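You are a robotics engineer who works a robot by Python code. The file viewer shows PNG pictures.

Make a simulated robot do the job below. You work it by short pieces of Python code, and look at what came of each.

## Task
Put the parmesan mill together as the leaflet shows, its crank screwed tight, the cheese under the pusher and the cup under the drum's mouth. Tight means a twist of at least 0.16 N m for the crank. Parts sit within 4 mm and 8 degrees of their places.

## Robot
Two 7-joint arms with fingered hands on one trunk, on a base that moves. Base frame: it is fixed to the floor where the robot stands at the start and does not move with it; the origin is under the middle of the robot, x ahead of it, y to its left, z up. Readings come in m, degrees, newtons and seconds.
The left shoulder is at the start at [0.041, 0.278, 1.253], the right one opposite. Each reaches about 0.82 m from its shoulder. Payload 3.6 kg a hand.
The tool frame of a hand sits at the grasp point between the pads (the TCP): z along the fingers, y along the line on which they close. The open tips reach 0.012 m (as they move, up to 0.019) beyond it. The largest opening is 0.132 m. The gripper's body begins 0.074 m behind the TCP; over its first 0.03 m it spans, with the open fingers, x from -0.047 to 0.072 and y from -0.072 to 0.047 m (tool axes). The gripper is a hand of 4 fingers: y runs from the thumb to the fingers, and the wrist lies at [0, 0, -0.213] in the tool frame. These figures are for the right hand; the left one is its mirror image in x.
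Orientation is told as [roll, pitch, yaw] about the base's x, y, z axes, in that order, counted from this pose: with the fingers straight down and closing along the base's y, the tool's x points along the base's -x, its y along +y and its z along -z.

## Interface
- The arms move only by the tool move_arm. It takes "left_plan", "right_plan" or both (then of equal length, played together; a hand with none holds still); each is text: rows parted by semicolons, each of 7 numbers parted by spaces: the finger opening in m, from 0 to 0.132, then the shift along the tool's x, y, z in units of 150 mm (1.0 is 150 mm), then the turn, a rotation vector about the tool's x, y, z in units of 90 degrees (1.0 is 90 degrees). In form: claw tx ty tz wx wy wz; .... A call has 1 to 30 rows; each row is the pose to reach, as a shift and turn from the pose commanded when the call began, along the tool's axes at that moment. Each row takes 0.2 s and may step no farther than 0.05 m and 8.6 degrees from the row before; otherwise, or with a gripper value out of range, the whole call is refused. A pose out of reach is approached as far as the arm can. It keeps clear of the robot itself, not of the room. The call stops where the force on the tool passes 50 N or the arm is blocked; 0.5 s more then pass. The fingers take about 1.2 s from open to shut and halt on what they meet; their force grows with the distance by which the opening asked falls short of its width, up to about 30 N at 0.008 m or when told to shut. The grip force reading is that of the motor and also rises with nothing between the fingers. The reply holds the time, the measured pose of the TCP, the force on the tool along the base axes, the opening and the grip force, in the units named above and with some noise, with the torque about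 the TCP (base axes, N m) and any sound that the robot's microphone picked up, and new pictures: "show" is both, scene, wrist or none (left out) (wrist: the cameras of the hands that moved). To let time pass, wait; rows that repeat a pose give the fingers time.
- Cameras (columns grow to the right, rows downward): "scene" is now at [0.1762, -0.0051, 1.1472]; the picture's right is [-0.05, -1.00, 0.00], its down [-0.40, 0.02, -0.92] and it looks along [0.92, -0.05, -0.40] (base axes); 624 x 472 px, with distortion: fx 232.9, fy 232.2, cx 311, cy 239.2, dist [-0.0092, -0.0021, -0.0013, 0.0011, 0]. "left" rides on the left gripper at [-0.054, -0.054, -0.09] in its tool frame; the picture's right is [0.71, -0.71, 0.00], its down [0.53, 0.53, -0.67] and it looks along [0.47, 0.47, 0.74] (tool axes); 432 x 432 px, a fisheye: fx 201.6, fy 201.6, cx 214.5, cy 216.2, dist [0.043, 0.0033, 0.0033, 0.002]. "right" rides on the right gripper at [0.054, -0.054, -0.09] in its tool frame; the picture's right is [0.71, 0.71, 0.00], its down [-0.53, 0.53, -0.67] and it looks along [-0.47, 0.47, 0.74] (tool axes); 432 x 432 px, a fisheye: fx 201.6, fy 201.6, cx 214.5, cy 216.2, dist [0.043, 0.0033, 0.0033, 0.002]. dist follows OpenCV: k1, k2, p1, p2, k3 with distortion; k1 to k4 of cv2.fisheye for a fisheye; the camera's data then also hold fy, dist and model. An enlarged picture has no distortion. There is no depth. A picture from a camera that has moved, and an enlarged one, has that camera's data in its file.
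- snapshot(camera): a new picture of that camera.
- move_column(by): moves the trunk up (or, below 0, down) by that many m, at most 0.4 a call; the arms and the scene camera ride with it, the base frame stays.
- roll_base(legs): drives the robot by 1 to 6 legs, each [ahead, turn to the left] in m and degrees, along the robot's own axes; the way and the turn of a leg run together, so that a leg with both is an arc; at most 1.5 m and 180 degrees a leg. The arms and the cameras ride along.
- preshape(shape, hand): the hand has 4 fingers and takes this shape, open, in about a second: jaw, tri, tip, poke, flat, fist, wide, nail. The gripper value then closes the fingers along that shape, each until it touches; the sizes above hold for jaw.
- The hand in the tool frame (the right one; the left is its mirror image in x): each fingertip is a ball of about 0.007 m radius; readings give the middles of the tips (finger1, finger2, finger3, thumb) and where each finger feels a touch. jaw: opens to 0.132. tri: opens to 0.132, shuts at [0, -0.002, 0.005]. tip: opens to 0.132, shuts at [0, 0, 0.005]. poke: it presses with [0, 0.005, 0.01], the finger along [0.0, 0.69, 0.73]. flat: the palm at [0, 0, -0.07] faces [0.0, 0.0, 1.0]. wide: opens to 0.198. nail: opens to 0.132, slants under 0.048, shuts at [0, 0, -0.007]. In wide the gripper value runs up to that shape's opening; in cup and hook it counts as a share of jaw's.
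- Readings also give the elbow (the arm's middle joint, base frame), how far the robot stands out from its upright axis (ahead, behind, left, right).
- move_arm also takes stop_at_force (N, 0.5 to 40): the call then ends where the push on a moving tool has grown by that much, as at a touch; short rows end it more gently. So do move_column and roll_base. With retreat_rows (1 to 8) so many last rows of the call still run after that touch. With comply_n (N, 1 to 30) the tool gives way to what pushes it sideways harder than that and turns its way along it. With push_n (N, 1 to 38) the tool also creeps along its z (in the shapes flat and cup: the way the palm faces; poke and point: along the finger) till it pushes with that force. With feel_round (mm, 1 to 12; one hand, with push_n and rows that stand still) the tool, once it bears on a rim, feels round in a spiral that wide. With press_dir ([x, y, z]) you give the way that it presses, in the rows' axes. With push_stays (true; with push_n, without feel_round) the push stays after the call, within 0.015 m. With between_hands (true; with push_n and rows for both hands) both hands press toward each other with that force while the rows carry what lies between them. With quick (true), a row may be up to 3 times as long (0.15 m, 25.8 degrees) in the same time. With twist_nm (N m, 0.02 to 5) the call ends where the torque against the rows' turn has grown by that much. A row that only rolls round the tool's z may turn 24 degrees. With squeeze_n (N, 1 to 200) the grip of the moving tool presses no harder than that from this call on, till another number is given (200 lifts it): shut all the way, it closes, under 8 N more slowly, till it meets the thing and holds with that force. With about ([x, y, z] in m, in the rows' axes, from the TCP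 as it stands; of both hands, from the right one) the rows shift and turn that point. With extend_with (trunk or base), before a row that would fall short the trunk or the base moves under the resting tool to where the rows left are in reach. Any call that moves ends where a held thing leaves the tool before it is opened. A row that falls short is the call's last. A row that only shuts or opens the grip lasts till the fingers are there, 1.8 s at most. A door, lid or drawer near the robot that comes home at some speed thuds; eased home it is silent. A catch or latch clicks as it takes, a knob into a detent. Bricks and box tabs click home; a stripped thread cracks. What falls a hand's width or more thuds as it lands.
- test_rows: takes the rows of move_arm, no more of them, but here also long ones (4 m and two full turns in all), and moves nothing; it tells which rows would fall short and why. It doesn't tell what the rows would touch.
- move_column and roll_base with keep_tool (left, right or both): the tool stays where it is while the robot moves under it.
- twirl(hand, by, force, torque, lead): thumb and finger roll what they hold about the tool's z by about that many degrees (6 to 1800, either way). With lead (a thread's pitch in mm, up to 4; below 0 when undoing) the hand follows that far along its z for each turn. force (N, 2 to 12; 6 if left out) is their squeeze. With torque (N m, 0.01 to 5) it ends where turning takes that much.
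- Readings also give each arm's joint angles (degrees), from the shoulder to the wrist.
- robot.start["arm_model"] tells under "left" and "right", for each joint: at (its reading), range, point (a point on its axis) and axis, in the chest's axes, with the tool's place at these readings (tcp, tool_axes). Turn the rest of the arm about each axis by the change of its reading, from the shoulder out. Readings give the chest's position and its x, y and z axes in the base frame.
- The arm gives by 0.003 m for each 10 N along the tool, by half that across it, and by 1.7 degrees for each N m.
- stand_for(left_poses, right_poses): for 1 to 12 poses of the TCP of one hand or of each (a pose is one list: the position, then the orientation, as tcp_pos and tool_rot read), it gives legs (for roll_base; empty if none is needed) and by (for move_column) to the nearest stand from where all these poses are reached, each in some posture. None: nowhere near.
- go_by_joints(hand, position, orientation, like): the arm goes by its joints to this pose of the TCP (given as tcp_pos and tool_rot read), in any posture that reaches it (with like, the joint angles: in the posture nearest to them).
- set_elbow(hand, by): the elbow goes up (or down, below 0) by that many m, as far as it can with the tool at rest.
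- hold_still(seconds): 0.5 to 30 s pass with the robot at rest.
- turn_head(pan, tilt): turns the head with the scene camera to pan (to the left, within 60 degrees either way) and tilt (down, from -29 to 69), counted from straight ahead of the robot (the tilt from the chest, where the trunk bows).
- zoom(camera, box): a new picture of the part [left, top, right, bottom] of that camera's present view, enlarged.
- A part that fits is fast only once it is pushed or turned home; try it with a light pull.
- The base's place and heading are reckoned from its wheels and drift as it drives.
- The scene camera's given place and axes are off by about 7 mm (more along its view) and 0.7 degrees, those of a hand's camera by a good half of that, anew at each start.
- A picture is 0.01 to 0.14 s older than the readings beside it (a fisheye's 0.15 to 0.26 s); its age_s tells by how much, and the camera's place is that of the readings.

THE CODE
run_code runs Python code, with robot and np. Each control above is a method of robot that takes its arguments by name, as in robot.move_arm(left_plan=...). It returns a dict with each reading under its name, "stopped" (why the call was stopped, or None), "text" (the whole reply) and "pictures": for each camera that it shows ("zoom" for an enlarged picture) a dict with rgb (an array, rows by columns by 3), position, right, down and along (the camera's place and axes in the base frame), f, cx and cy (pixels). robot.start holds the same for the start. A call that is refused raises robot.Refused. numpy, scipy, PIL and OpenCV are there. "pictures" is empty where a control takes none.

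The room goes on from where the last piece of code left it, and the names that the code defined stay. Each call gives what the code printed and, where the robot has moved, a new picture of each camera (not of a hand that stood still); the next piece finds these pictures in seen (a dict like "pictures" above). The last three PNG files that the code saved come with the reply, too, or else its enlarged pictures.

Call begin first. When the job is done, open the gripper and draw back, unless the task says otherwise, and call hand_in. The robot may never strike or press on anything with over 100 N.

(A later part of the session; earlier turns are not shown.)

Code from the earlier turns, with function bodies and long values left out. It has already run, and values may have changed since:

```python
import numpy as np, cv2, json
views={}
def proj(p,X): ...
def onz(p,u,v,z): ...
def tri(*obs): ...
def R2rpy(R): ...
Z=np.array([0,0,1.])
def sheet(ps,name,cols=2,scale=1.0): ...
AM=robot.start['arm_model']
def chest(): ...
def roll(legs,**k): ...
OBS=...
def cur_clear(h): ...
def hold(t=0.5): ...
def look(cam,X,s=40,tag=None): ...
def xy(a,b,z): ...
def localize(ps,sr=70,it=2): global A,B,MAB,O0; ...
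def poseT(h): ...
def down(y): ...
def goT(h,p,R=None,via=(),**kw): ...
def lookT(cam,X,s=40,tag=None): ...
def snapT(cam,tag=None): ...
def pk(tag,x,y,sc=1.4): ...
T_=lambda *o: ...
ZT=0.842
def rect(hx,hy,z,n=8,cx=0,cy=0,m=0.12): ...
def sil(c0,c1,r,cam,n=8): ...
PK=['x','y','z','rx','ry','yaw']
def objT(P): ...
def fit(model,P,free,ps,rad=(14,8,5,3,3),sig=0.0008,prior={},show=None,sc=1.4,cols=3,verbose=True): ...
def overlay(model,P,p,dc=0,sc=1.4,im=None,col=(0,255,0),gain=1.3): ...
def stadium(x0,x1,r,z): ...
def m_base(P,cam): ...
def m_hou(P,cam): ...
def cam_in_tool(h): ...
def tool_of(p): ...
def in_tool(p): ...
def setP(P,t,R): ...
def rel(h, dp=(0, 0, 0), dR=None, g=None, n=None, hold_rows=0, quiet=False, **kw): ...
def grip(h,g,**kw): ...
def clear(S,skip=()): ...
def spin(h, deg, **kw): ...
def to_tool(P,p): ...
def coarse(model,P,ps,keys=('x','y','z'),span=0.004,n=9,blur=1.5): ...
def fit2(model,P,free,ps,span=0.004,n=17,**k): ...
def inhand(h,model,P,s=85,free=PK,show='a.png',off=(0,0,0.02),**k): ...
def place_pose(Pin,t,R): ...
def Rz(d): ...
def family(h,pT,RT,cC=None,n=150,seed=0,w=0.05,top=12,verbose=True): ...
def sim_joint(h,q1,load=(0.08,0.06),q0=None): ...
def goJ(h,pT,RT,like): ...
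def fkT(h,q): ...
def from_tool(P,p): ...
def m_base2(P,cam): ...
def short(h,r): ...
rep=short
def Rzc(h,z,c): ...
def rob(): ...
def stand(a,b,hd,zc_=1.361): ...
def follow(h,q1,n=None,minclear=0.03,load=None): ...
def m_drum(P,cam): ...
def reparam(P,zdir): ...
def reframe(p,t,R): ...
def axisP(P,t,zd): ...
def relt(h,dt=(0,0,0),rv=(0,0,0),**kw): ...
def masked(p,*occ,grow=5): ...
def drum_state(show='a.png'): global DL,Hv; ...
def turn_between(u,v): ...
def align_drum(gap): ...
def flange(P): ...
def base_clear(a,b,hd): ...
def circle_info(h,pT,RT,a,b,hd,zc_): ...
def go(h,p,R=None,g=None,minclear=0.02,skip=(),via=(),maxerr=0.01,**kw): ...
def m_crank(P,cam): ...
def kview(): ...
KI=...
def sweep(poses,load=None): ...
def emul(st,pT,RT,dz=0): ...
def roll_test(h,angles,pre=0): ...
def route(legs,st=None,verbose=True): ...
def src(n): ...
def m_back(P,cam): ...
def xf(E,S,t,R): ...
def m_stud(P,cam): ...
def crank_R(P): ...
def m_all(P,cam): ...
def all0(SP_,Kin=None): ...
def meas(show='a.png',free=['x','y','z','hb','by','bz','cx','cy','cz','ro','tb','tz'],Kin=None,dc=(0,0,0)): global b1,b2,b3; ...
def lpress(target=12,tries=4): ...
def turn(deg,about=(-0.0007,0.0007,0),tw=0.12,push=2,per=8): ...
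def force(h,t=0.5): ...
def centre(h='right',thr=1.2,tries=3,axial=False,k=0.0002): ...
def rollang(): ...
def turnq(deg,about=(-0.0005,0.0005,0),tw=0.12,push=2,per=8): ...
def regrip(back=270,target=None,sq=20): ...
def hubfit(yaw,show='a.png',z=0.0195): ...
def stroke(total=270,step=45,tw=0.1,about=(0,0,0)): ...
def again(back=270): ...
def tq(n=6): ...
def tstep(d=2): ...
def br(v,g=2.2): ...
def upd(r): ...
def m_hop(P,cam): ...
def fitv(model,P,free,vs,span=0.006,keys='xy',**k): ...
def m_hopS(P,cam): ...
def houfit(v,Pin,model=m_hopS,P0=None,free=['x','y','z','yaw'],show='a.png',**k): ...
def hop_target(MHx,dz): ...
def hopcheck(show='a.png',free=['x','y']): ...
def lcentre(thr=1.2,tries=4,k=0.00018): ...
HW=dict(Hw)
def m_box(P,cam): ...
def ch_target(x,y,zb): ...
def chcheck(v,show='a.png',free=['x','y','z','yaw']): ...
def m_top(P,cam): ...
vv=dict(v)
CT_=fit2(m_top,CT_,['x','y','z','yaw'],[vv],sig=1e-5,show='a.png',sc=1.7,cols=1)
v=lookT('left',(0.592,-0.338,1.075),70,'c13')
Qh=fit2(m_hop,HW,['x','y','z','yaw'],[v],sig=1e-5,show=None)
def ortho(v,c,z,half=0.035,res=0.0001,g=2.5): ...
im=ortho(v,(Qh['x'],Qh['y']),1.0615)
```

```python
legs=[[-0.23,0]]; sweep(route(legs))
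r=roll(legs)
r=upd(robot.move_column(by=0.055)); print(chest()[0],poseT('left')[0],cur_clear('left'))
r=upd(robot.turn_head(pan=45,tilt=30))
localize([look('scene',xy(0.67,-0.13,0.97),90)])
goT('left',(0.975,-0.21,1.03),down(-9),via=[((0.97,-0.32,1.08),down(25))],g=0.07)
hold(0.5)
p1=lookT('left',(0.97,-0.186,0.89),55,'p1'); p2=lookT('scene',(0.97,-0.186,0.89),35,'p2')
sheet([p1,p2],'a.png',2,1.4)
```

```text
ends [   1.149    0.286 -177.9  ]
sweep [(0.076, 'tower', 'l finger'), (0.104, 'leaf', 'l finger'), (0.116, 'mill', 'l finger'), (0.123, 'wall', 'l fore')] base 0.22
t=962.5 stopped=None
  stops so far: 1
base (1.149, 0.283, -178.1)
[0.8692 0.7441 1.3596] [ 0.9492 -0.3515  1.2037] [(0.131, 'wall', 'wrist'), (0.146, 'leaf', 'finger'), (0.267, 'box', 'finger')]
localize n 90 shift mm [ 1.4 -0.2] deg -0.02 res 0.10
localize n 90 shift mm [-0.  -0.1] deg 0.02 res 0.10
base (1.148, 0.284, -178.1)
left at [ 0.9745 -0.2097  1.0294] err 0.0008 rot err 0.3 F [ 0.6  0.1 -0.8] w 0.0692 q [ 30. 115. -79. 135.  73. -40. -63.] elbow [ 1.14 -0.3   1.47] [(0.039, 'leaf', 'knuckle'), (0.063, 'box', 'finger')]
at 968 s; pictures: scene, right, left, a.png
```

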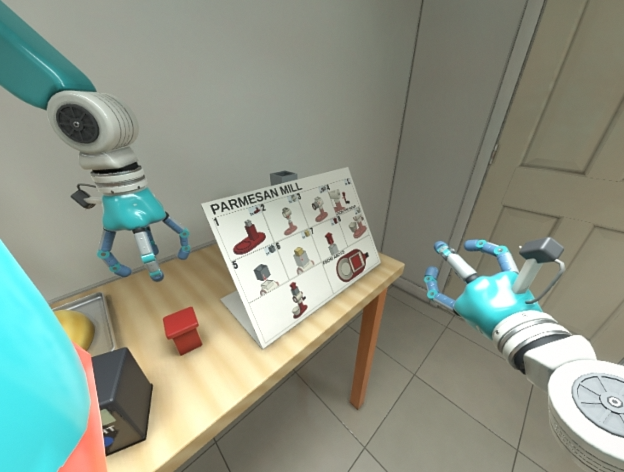

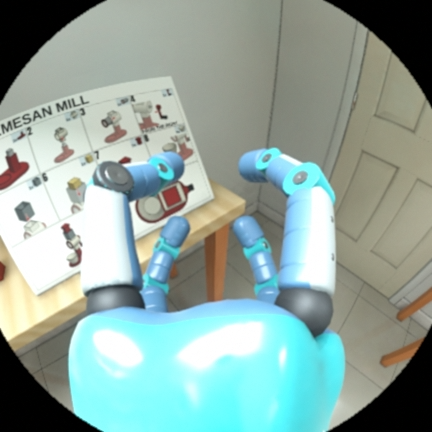

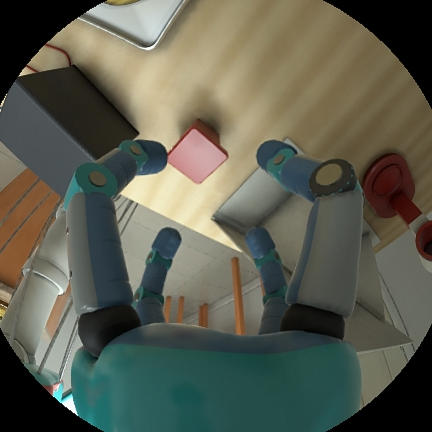

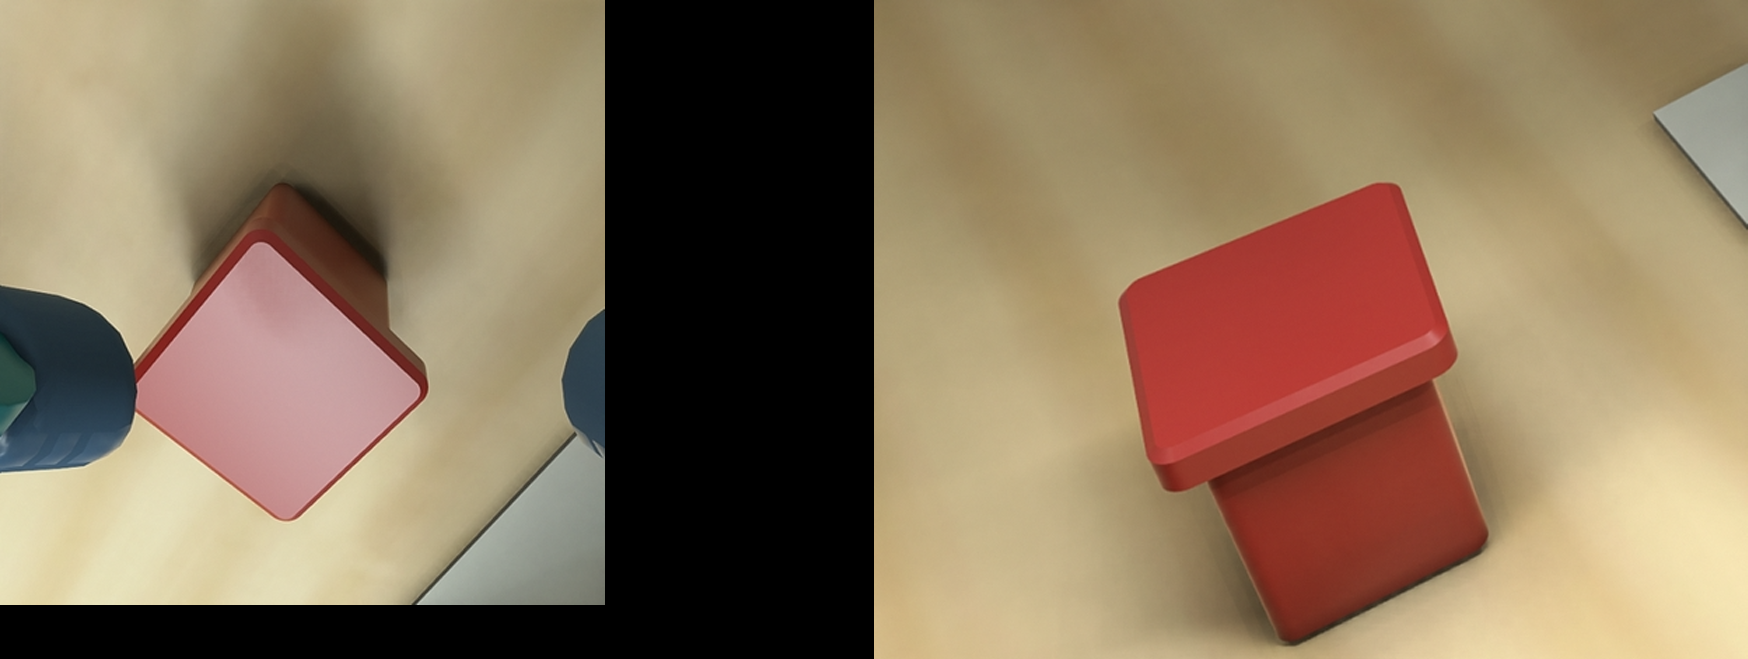

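```python
def m_push(P,cam):
    a=P['W']/2; w=P['w']/2; H=P['H']; c=P['c']; t=P['t']
    E=rect(a-c,a-c,H,8,m=0.18)+rect(a,a,H-c,8,m=0.18)+rect(a,a,H-t,8,m=0.18)+rect(w-0.0003,w-0.0003,0.0007,6,m=0.2)
    r=P['r']
    for sx in(1,-1):
        for sy in(1,-1):
            cc=np.array([sx*(w-r),sy*(w-r),0]); 
            for (X,T) in sil(cc+[0,0,0.003],cc+[0,0,H-t-0.002],r,cam,8):
                o=X[0]-cc
                if o[0]*sx>-1e-4 and o[1]*sy>-1e-4: E.append((X,T))
    S=[('box',(-w+r,-w,0.0007),(w-r,w,H-t)),('box',(-w,-w+r,0.0007),(w,w-r,H-t)),('box',(-a+r,-a,H-t),(a-r,a,H-c)),('box',(-a,-a+r,H-t),(a,a-r,H-c)),('box',(-a+c+r,-a+c,H-t),(a-c-r,a-c,H)),('box',(-a+c,-a+c+r,H-t),(a-c,a-c-r,H))]
    return E,S
print(T_(('p1',260,243),('p2',1125-874+0*0,290))[0] if 0 else '')
for z in (0.917,0.921): print([onz(*pk('p1',x,y),z).round(4) for x,y in [(260,238),(425,387),(287,520),(133,390)]],[onz(*pk('p2',x-874,y),z).round(4) for x,y in [(1128,283),(1394,180),(1443,333),(1160,458)]])
```

```text
[array([ 0.9961, -0.208 ,  0.917 ]), array([ 0.9494, -0.2024,  0.917 ]), array([ 0.9557, -0.1547,  0.917 ]), array([ 1.0024, -0.1636,  0.917 ])] [array([ 0.9961, -0.1975,  0.917 ]), array([ 0.9472, -0.1891,  0.917 ]), array([ 0.9548, -0.1408,  0.917 ]), array([ 1.0034, -0.1479,  0.917 ])]
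[array([ 0.9965, -0.2093,  0.921 ]), array([ 0.9507, -0.2037,  0.921 ]), array([ 0.9569, -0.157 ,  0.921 ]), array([ 1.0027, -0.1657,  0.921 ])] [array([ 0.9961, -0.1927,  0.921 ]), array([ 0.9479, -0.1843,  0.921 ]), array([ 0.9554, -0.1366,  0.921 ]), array([ 1.0034, -0.1436,  0.921 ])]
at 968 s; pictures: none, as the robot has not moved
```

```python
PU=dict(x=0.9752,y=-0.179,z=ZT,yaw=-8.5,rx=0.,ry=0.,W=0.0535,w=0.041,H=0.068,c=0.0015,t=0.009,r=0.004)
PU=fitv(m_push,PU,['x','y','yaw','W','w','H','c','t'],[p1,p2,views['u4'],views['u3']],sig=0.0015,show='a.png',sc=1.2,cols=2,span=0.007)
sl=snapT('left','bx'); ss=snapT('scene','bs')
print('box',tri((sl,137,133),(ss,152,384)), onz(ss,152,384,ZT),onz(sl,137,133,ZT),onz(sl,76,66,ZT),onz(ss,146,438,ZT))
hold(0.5)
```

```text
view offset mm [-0.5  0.7  0. ]
  view offset mm [0.2 1.6 0. ]
  view offset mm [0.1 1.4 0. ]
  view offset mm [-1.7  0.6  0. ]
x=0.9752(0.0008) y=-0.1789(0.0008) yaw=-8.05(0.14) W=0.0536(0.0001) w=0.0412(0.0002) H=0.0691(0.0003) c=0.0020(0.0001) t=0.0100(0.0002)
 n [97, 109, 88, 101] view shifts mm [[-0.1, 0.2, 0.2], [-0.0, -0.2, 0.2], [-0.0, -0.3, -0.1], [0.1, 0.2, 0.3]]
box (array([ 1.053 , -0.1366,  0.8449]), [0.0012, 0.0012]) [ 1.0522 -0.139   0.842 ] [ 1.0546 -0.1351  0.842 ] [ 1.1785 -0.1813  0.842 ] [ 1.0788 -0.0587  0.842 ]
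at 969 s; pictures: scene, a.png
```

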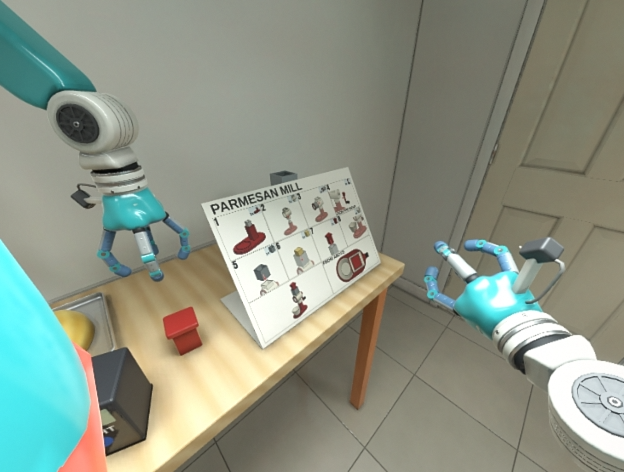

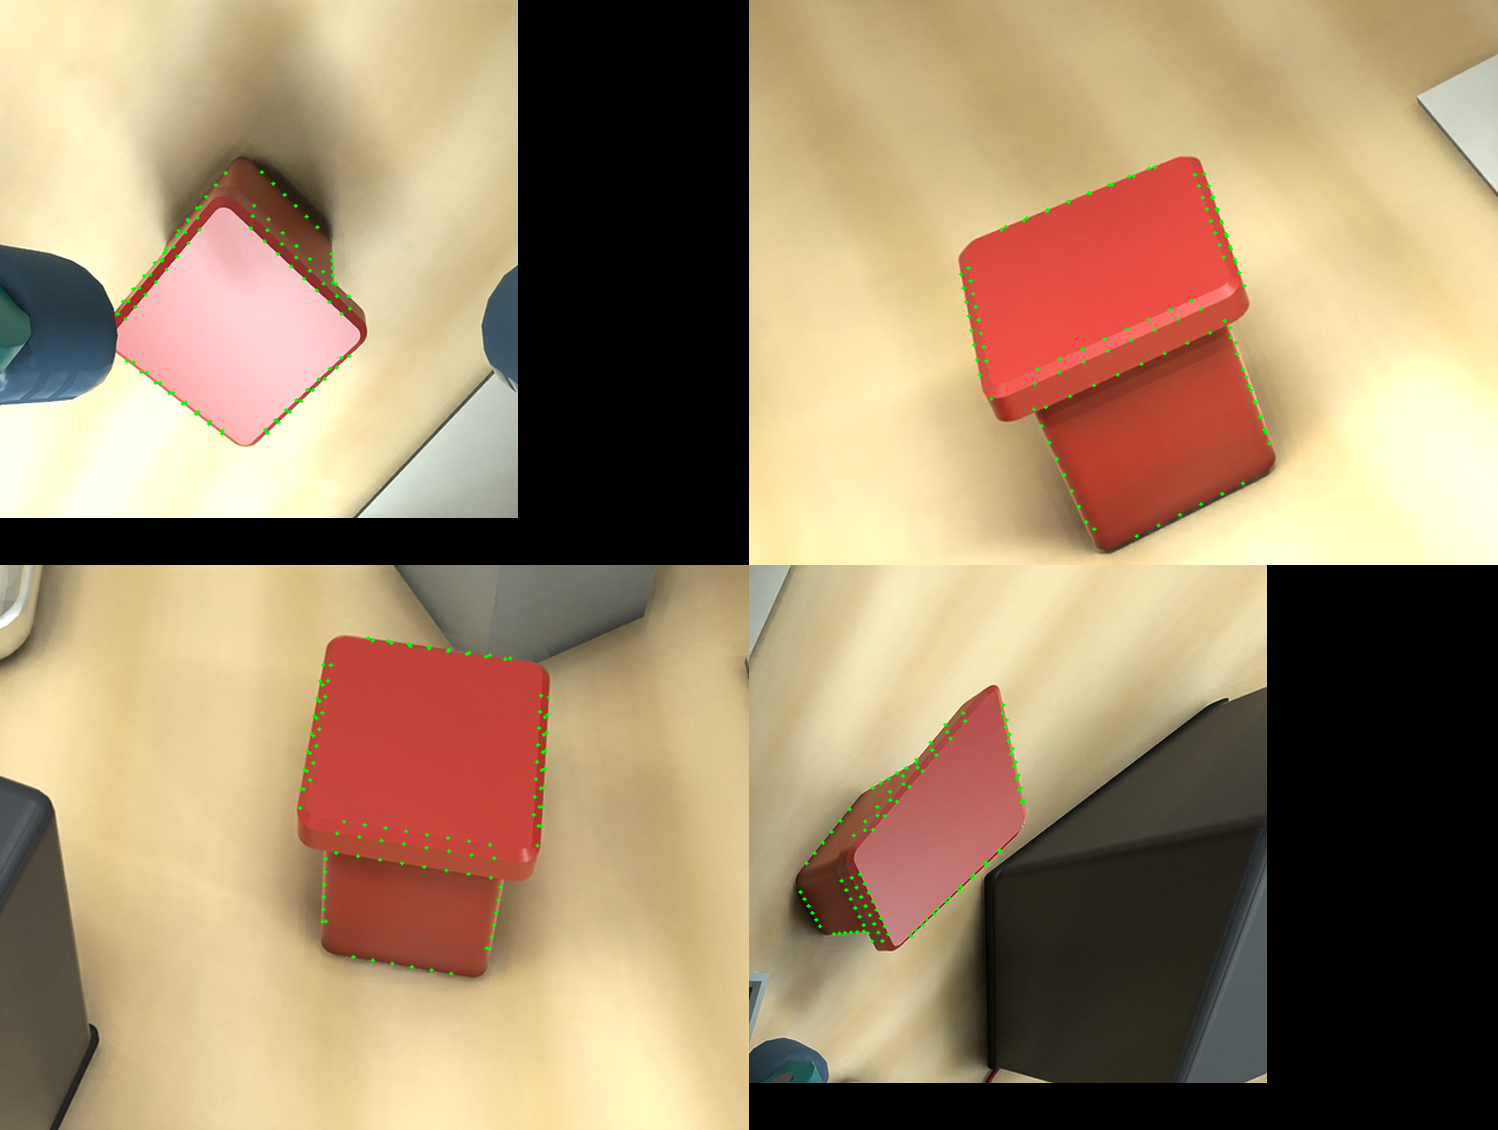

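```python
OBS['box']=([1.05,-0.185,0.83],[1.24,-0.04,0.96]); OBS['pusher']=([5,5,0],[5.1,5.1,0.1])
goT('left',(0.975,-0.178,0.94),down(-8),g=0.075,via=[((0.977,-0.18,0.99),down(-8))],minclear=0.008)
hold(0.5)
v=lookT('left',(0.975,-0.178,0.89),80,'p3')
Q=fit2(m_push,PU,['x','y','z','yaw'],[v],sig=1e-5,show='a.png',sc=1.4,cols=1)
print(poseT('left')[0],R2rpy(poseT('left')[1]))
```

```text
left at [ 0.9738 -0.1783  0.9389] err 0.0017 rot err 0.2 F [-1.1  0.1  0.2] w 0.0746 q [ 24.  97. -81. 128.  52. -42. -44.] elbow [ 1.1  -0.31  1.38] [(0.022, 'box', 'knuckle'), (0.042, 'leaf', 'wrist')]  
x=0.9737(0.0001) y=-0.1765(0.0001) z=0.8414(0.0003) yaw=-8.28(0.28)
 n [96] view shifts mm [[-0.0, 0.0, 0.0]]
[ 0.9737 -0.1784  0.9392] [-0.1     0.1    -8.1488]
at 970 s; pictures: scene, left, a.png
```

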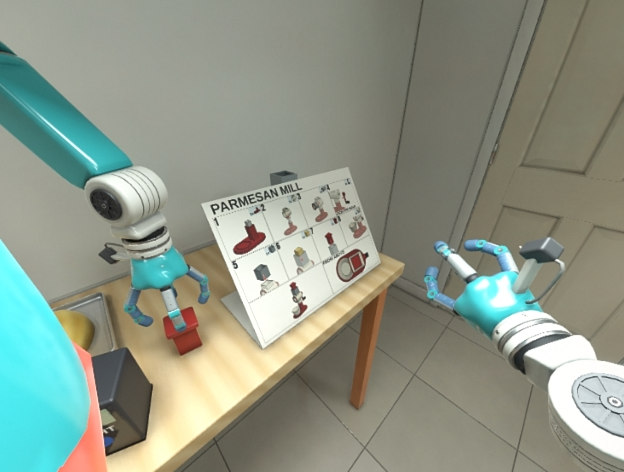

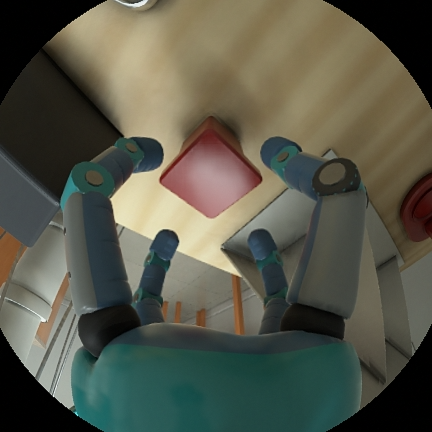

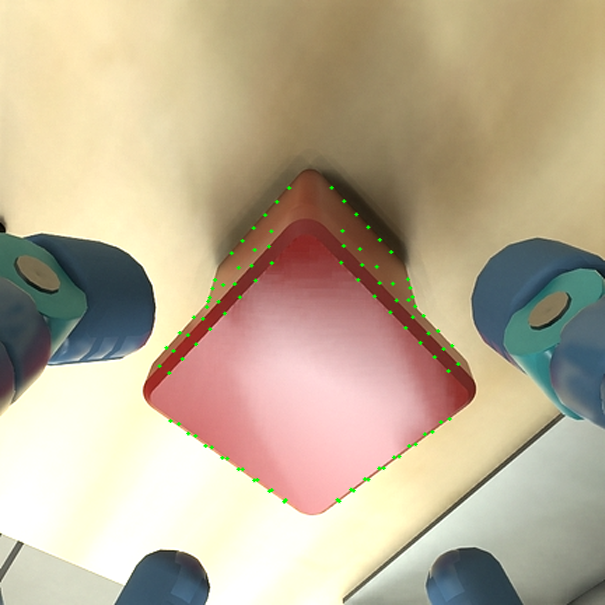

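```python
p=poseT('left')[0]
tz=Q['z']+0.063+0.0046
r=rel('left',np.array([Q['x'],Q['y'],tz])-p,n=8,stop_at_force=3,g=0.07)
assert not r['stopped']
r=grip('left',0.035,squeeze_n=18); print(r['left_fingertips'],r.get('left_touch'))
hold(0.5)
v0=lookT('left',(0.975,-0.178,0.89),90,'p4'); P0=to_tool(Q,v0)
r=rel('left',(0,-0.005,0.03),n=5); r=hold(0.8); rep('left',r); print(r.get('left_touch'))
v=lookT('left',poseT('left')[0]+[0,0,-0.01],90,'p5')
PI=fit2(m_push,P0,PK,[in_tool(v)],sig=1e-5,show='a.png',sc=1.6,cols=1,span=0.002,n=9)
print({k:round(P0[k],4) for k in PK})
```

```text
left [ 0.9735 -0.1763  0.91  ] rpy [-0.1  0.1 -8.1] F [ 0.6 -0.6  0.1] T [ 0.03 -0.03 -0.01] w 0.0701 gf 0.0  
left [ 0.9752 -0.1759  0.9093] rpy [-0.1  0.1 -8.1] F [-0.1  0.  -0. ] T [-0.02 -0.02  0.02] w 0.0506 gf 17.8  
[[-0.0312, 0.0, 0.005], [0.0002, 0.0309, 0.0053], [0.031, -0.0005, 0.0052], [-0.0003, -0.0297, 0.0045]] [[-0.0271, 0.0001, 0.0053], [0.0005, 0.027, 0.0053], [0.0269, -0.0003, 0.0048], [0.0001, -0.0272, 0.0045]]
left [ 0.9756 -0.1798  0.9388] rpy [-0.2  0.1 -8.1] F [ 0.3  0.4 -0.8] T [-0.02  0.02 -0.02] w 0.0506 gf 17.9  
left [ 0.9756 -0.1796  0.9385] rpy [-0.1  0.1 -8.1] F [ 0.3 -0.1 -0.4] T [-0.02 -0.02 -0.01] w 0.0506 gf 18.4  
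[[-0.0266, -0.0002, 0.0048], [0.0001, 0.0267, 0.0052], [0.0268, -0.0005, 0.0051], [0.0007, -0.0266, 0.0041]]
x=-0.0003(0.0002) y=-0.0005(0.0002) z=0.0675(0.0003) rx=-180.08(0.19) ry=0.28(0.18) yaw=-179.17(0.32)
 n [59] view shifts mm [[0.0, 0.0, 0.0]]
{'x': 0.0009, 'y': -0.0016, 'z': 0.0684, 'rx': -179.8367, 'ry': 0.0246, 'yaw': -179.8751}
at 976 s; pictures: scene, left, a.png
```

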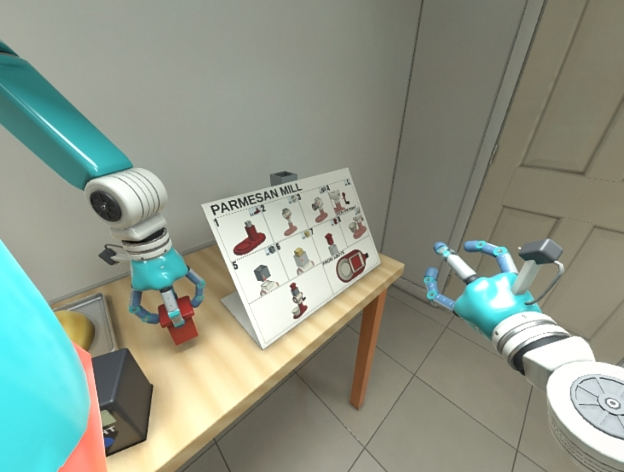

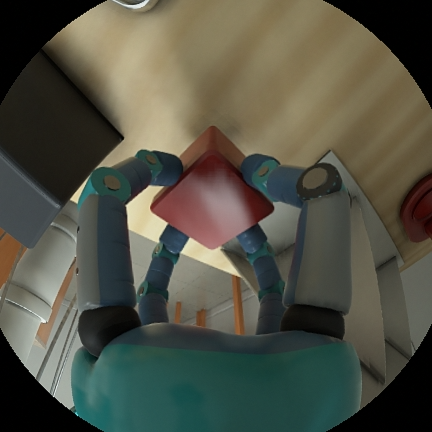

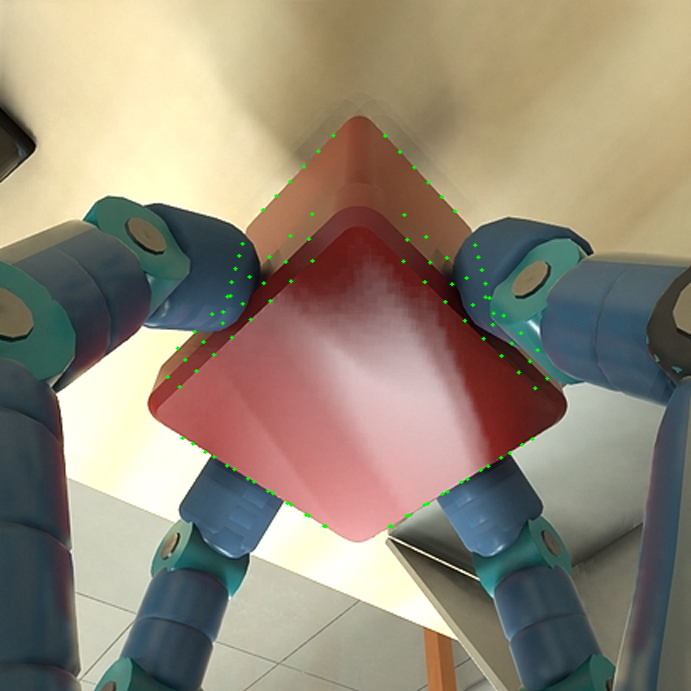

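```python
goT('left',(0.88,-0.35,1.185),down(70),via=[((0.98,-0.2,0.99),down(-8)),((0.97,-0.34,1.06),down(25))],step=0.03)
legs=[[0.14,0]]; sweep(route(legs),{'left':((0,0,0.04),0.04)})
r=roll(legs)
localize([look('scene',xy(0.67,-0.13,0.97),110)])
def pu_target(x,y,zb): return place_pose(PI,[x,y,zb],Rz(90.3))
p,R=pu_target(0.592,-0.3385,1.112); print(p,R2rpy(R))
goT('left',p+[-0.014,-0.014,0.0],R,step=0.025)
hold(0.5)
v=lookT('left',(0.595,-0.335,1.09),60,'p6')
def m_pushS(P,cam):
    a=P['W']/2; w=P['w']/2; return m_push(P,cam)[0],[('box',(-w,-w,0),(w,w,P['H'])),('box',(-a,-a,P['H']-P['t']),(a,a,P['H']))]
def pucheck(v,show='a.png',free=['x','y','z','yaw']):
    Cw=from_tool(PI,v)
    Q=fit2(m_hop,HW,free,[masked(v,(m_pushS,Cw),grow=9)],sig=1e-5,show=None,span=0.005,n=21)
    im=overlay(m_hop,Q,v,0,1.7,gain=1.6); im=overlay(m_push,Cw,v,0,1.7,im=im,col=(255,255,0)); sheet([im],show,1)
    d=objT(Q)[0]+[0,0,Q['H']]-objT(Cw)[0]; print('hopper top - pusher bottom mm',(d*1e3).round(1),'dyaw %.1f'%(Q['yaw']+90-Cw['yaw']),'tilt',round(Cw['rx'],1),round(Cw['ry'],1)); return d,Q
d,Qh=pucheck(v)
```

```text
left at [ 0.8795 -0.3523  1.1854] err 0.0024 rot err 0.4 F [-0.7  0.2 -1.1] w 0.0506 q [ 40. 119. -62. 100. 114. -69. -29.] elbow [ 1.14 -0.28  1.49] [(0.125, 'leaf', 'finger'), (0.129, 'wall', 'wrist')]  
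ends [   1.008    0.279 -178.1  ]
sweep [(0.092, 'tower', 'l load'), (0.106, 'leaf', 'l load'), (0.114, 'mill', 'l load'), (0.124, 'wall', 'l fore')] base 0.22
t=981.7 stopped=None
  left_touch: [[-0.0273, -0.0002, 0.0049], [0.0004, 0.0272, 0.0054], [0.0266, 0.0004, 0.0048], [-0.0003, -0.0272, 0.0037]]
  stops so far: 1
base (1.008, 0.279, -178.0)
localize n 90 shift mm [ 0.5 -0.6] deg 0.01 res 0.11
localize n 89 shift mm [-0.  -0.1] deg 0.04 res 0.11
base (1.008, 0.28, -178.1)
[ 0.5916 -0.3385  1.1795] [ 0.083   0.2818 91.1275]
left at [ 0.578  -0.3528  1.1777] err 0.0019 rot err 0.3 F [ 0.  -0.1  0. ] w 0.0506 q [ 56.  85. -54.  67.  94. -90.  -5.] elbow [ 0.86 -0.29  1.39] [(0.077, 'tower', 'finger'), (0.119, 'leaf', 'finger')]  
x=0.5938(0.0001) y=-0.3392(0.0001) z=1.0329(0.0004) yaw=0.14(0.17)
 n [95] view shifts mm [[0.0, -0.0, -0.0]]
hopper top - pusher bottom mm [ 14.5  12.8 -22.6] dyaw -0.2 tilt -0.3 0.1
at 984 s; pictures: scene, right, left, a.png
```

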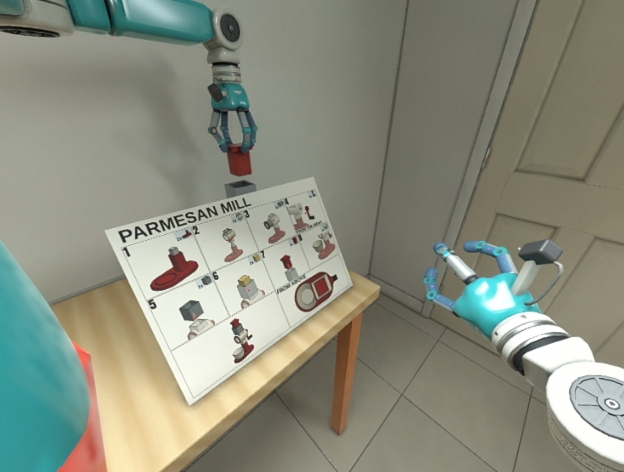

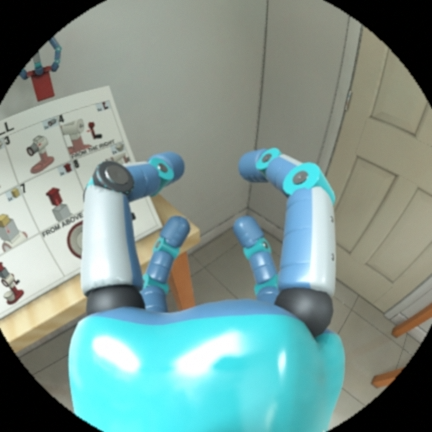

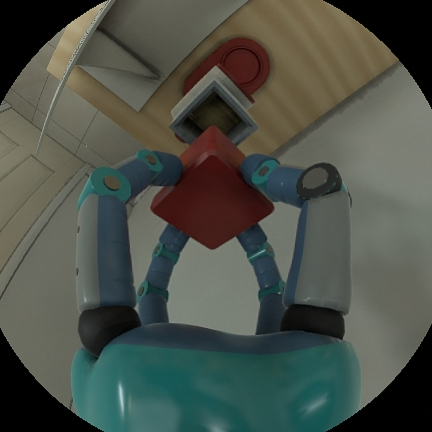

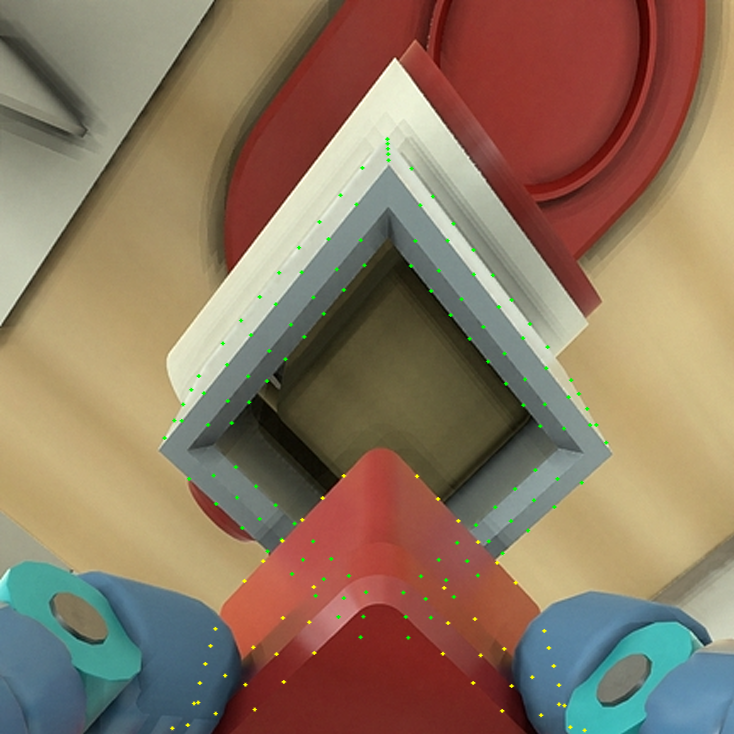

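```python
r=rel('left',(0.0143,0.013,0),n=3); r=rel('left',(0,0,-0.017),n=4); hold(0.5)
HW2=dict(Qh); HW=dict(HW,z=Qh['z'],x=Qh['x'],y=Qh['y'])
v=lookT('left',(0.595,-0.335,1.10),65,'p7')
d,Qh=pucheck(v,free=['x','y'])
s=lookT('scene',(0.592,-0.338,1.115),22,'p8'); 
Ps=fit2(m_push,from_tool(PI,v),['x','y','z'],[s],sig=1e-5,show=None); Hs=fit2(m_hop,HW,['x','y','z'],[masked(s,(m_pushS,Ps))],sig=1e-5,show=None)
dd=objT(Hs)[0]+[0,0,Hs['H']]-objT(Ps)[0]; print('scene',(dd*1e3).round(1),'across the view %.1f'%(1e3*dd@np.cross(Z,(objT(Ps)[0]-s['position'])/np.linalg.norm(objT(Ps)[0]-s['position']))))
im=overlay(m_hop,Hs,s,0,1.2); im=overlay(m_push,Ps,s,0,1.2,im=im,col=(255,255,0)); sheet([im],'b.png',1)
```

```text
left [ 0.5917 -0.3403  1.1775] rpy [-0.1  0.4 91.2] F [ 0.1 -0.4  0. ] T [ 0.03 -0.   -0.01] w 0.0506 gf 18.1  
left [ 0.5931 -0.3393  1.1612] rpy [-0.1  0.4 91.2] F [ 0.1 -0.2 -0.2] T [ 0.01  0.02 -0.01] w 0.0506 gf 17.9  
x=0.5929(0.0001) y=-0.3385(0.0001)
 n [78] view shifts mm [[0.0, -0.0, 0.0]]
hopper top - pusher bottom mm [-0.5  0.4 -5.1] dyaw 0.1 tilt -0.3 0.0
x=0.5966(0.0005) y=-0.3324(0.0011) z=1.0936(0.0003)
 n [48] view shifts mm [[-0.0, -0.0, -0.0]]
x=0.5921(0.0011) y=-0.3407(0.0022) z=1.0305(0.0007)
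 n [46] view shifts mm [[-0.0, -0.0, -0.0]]
scene [-4.4 -8.3 -6.4] across the view -0.3
at 987 s; pictures: scene, left, a.png, b.png
```

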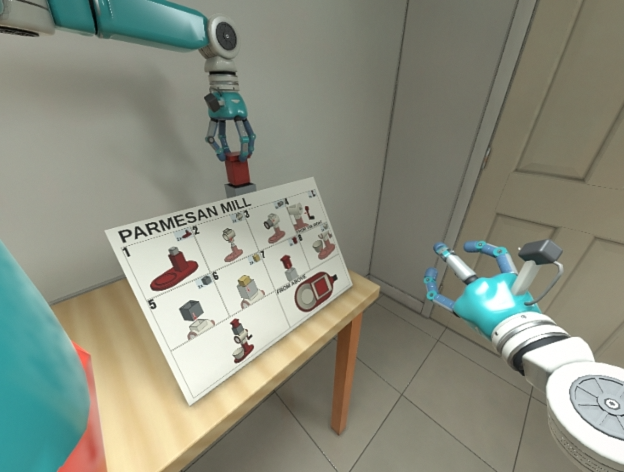

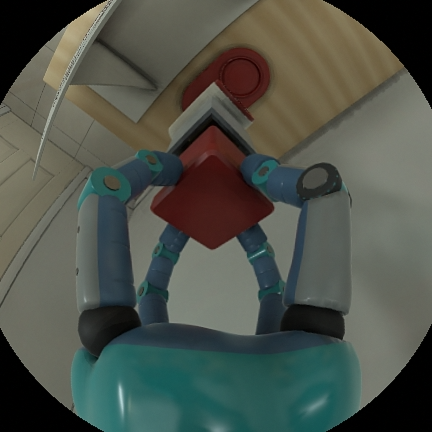

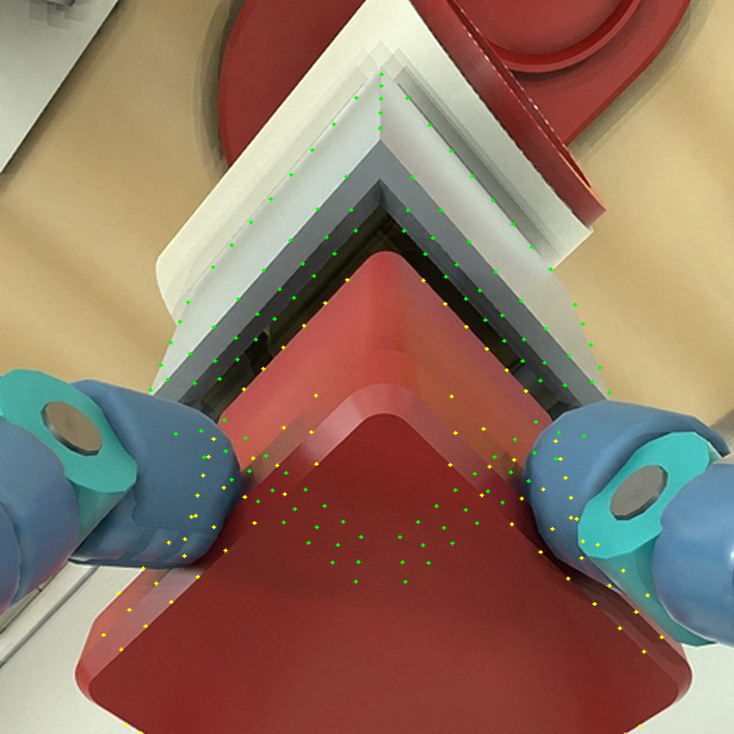

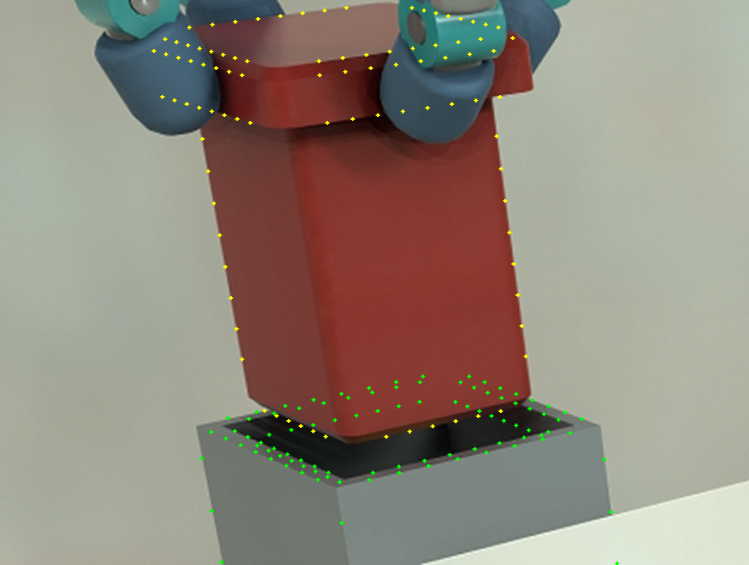

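```python
def crankP(th):
    # crank on the stud, arm th degrees from straight down toward the wall
    x=np.array([0,-np.sin(np.radians(th)),-np.cos(np.radians(th))]); z=np.array([-1.,0,0]); R=np.array([x,np.cross(z,x),z]).T
    return setP(KI,np.array([0.547,-0.3385,0.988]),R)
v12=views['c12']
ims=[]
for th in (15,25,35):
    ims.append(overlay(m_crank,crankP(th),v12,0,1.4,gain=1.6))
sheet(ims,'a.png',3)
hold(0.5)
```

```text
at 987 s; pictures: scene, a.png
```

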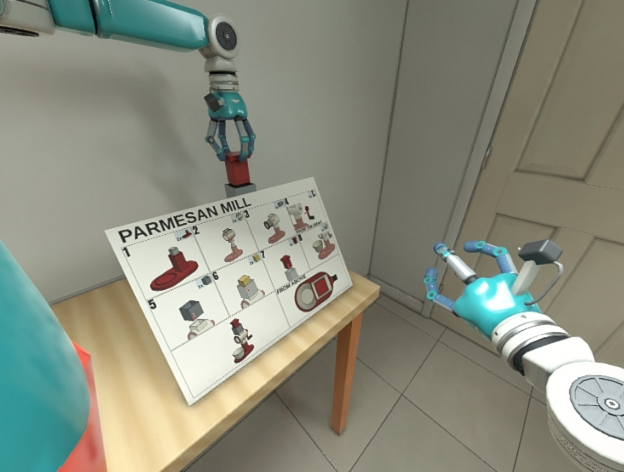

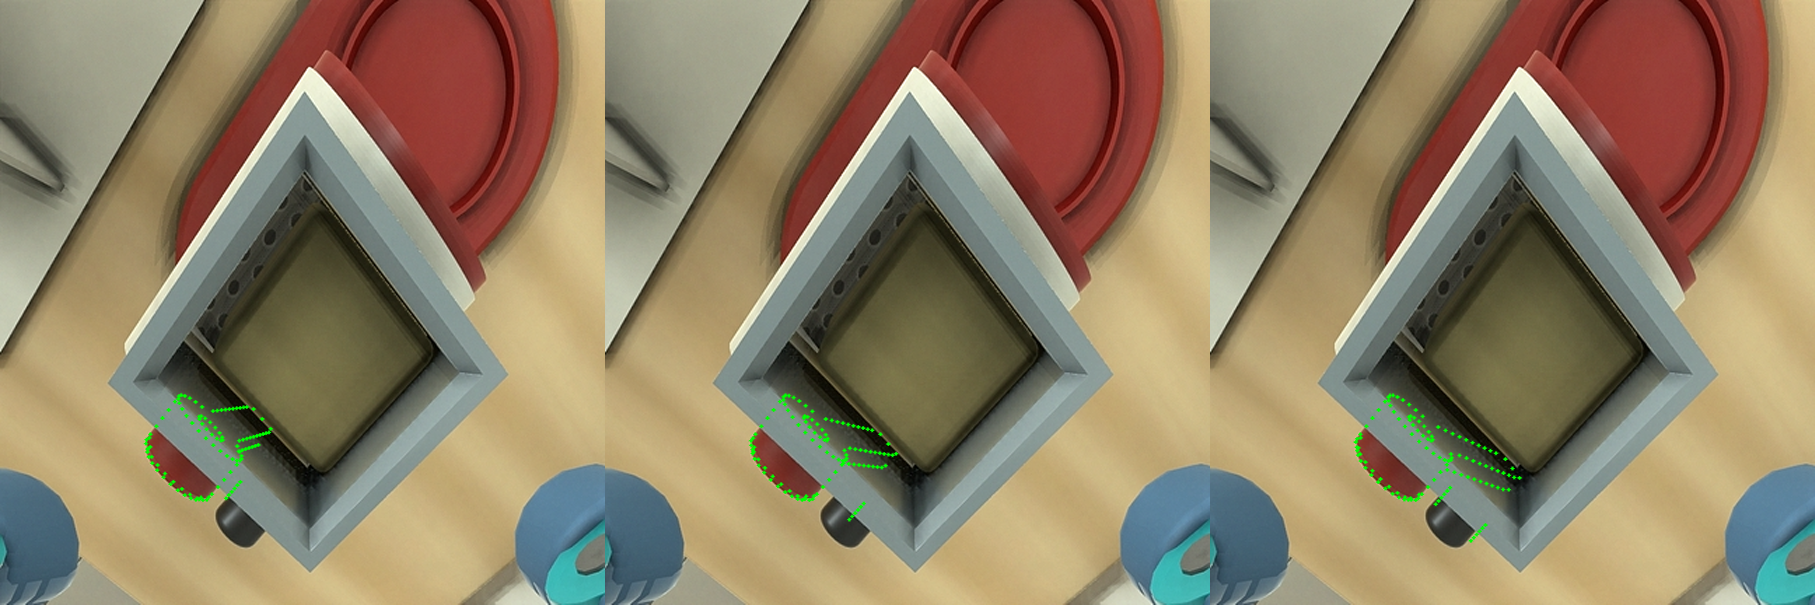

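```python
z0=poseT('left')[0][2]
r=rel('left',(0,0,-0.012),n=8,stop_at_force=2)
assert not r['stopped']
r=rel('left',(0.0003,-0.0003,-0.024),n=20,stop_at_force=1.8)
print('down mm',round((z0-poseT('left')[0][2])*1e3,1))
print(force('left'))
v=lookT('left',(0.595,-0.335,1.10),75,'p7'); d,Qh=pucheck(v,free=['x','y'])
```

```text
left [ 0.5928 -0.3399  1.1502] rpy [-0.1  0.4 91.2] F [-0.3  0.5 -1.6] T [ 0.08 -0.04 -0.01] w 0.0507 gf 18.2 stopped in row 8 (left hand): the force on the tool changed by as much as was asked; the c 
Traceback (most recent call last):
  File "code202", line 3, in <module>
    assert not r['stopped']
           ^^^^^^^^^^^^^^^^
AssertionError
at 989 s; pictures: scene, left
```

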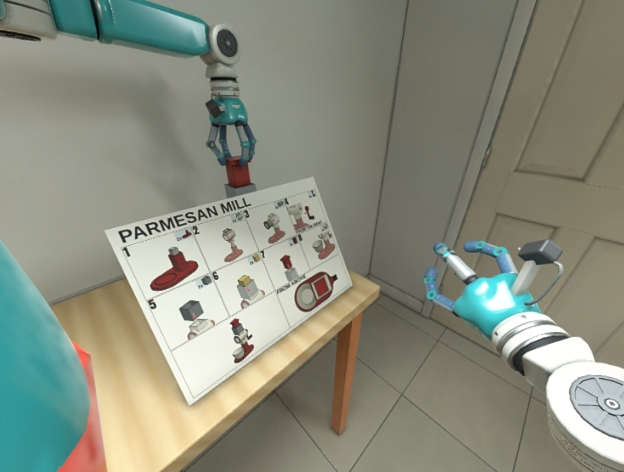

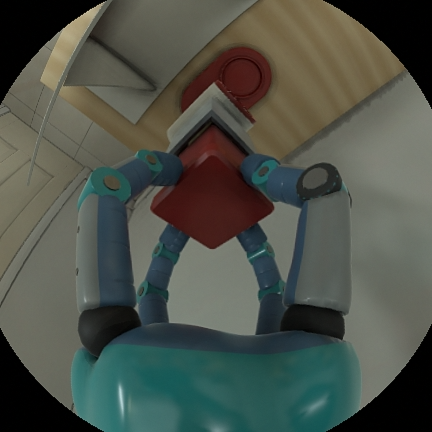

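```python
for i in range(2): F,T=force('left'); print(F.round(2),T.round(3))
v=lookT('left',(0.595,-0.335,1.10),70,'p7'); d,Qh=pucheck(v,free=['x','y'])
```

```text
[-0.01  0.88 -1.03] [ 0.027  0.01  -0.01 ]
[-0.6   0.6  -1.08] [ 0.041 -0.008  0.03 ]
x=0.5960(0.0001) y=-0.3382(0.0001)
 n [52] view shifts mm [[0.0, 0.0, 0.0]]
hopper top - pusher bottom mm [3.3 0.6 5.6] dyaw -0.0 tilt -0.3 0.0
at 990 s; pictures: scene, a.png
```

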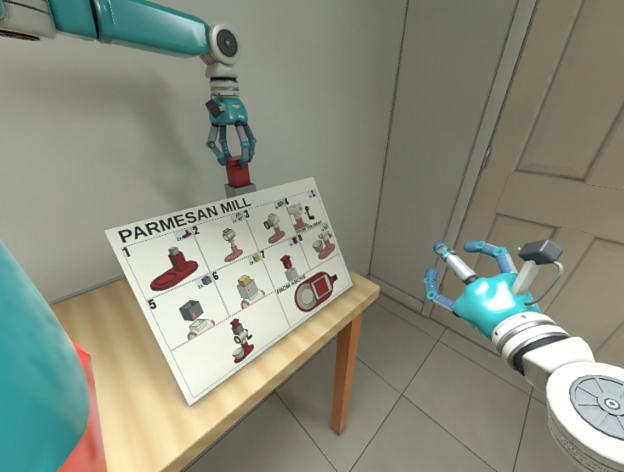

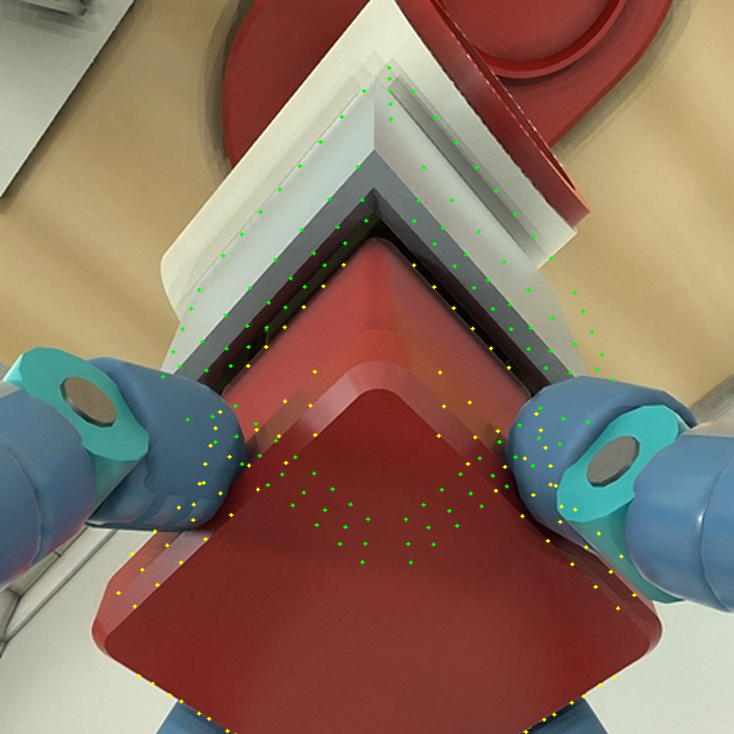

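```python
def pucheck(v,show='a.png',free=['x','y'],span=0.0015):
    Cw=from_tool(PI,v)
    Q=fit2(m_hop,dict(HW,x=0.5929,y=-0.3385),free,[masked(v,(m_pushS,Cw),grow=9)],sig=1e-5,show=None,span=span,n=9,rad=(4,3,2,2))
    im=overlay(m_hop,Q,v,0,1.7,gain=1.6); im=overlay(m_push,Cw,v,0,1.7,im=im,col=(255,255,0)); sheet([im],show,1)
    d=objT(Q)[0]+[0,0,Q['H']]-objT(Cw)[0]; print('hopper top - pusher bottom mm',(d*1e3).round(1),'dyaw %.1f'%(Q['yaw']+90-Cw['yaw']),'tilt',round(Cw['rx'],1),round(Cw['ry'],1)); return d,Q
r=rel('left',(0.0003,0.0005,0),n=1)
r=rel('left',(0,0,-0.025),n=20,stop_at_force=2.5)
print('down mm',round((z0-poseT('left')[0][2])*1e3,1))
for i in range(2): F,T=force('left'); print(F.round(2),T.round(3))
v=lookT('left',(0.595,-0.335,1.10),75,'p7'); d,Qh=pucheck(v)
```

```text
left [ 0.5918 -0.3408  1.1508] rpy [-0.2  0.3 91.2] F [-0.6  1.1 -0.7] T [-0.01 -0.04 -0.04] w 0.0507 gf 18.6  
left [ 0.5915 -0.338   1.132 ] rpy [-0.2  0.3 91.2] F [-0.2 -0.6  1.6] T [ 0.01 -0.03  0.01] w 0.0507 gf 18.2 stopped in row 18 (left hand): the force on the tool changed by as much as was asked; the  
down mm 29.4
[-0.37 -0.48  1.99] [ 0.036 -0.017  0.01 ]
[-0.26 -0.18  1.88] [-0.008 -0.041 -0.03 ]
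x=0.5932(0.0001) y=-0.3373(0.0001)
 n [35] view shifts mm [[0.0, -0.0, 0.0]]
hopper top - pusher bottom mm [-0.3 -0.6 25.5] dyaw 0.0 tilt -0.3 -0.0
at 996 s; pictures: scene, left, a.png
```

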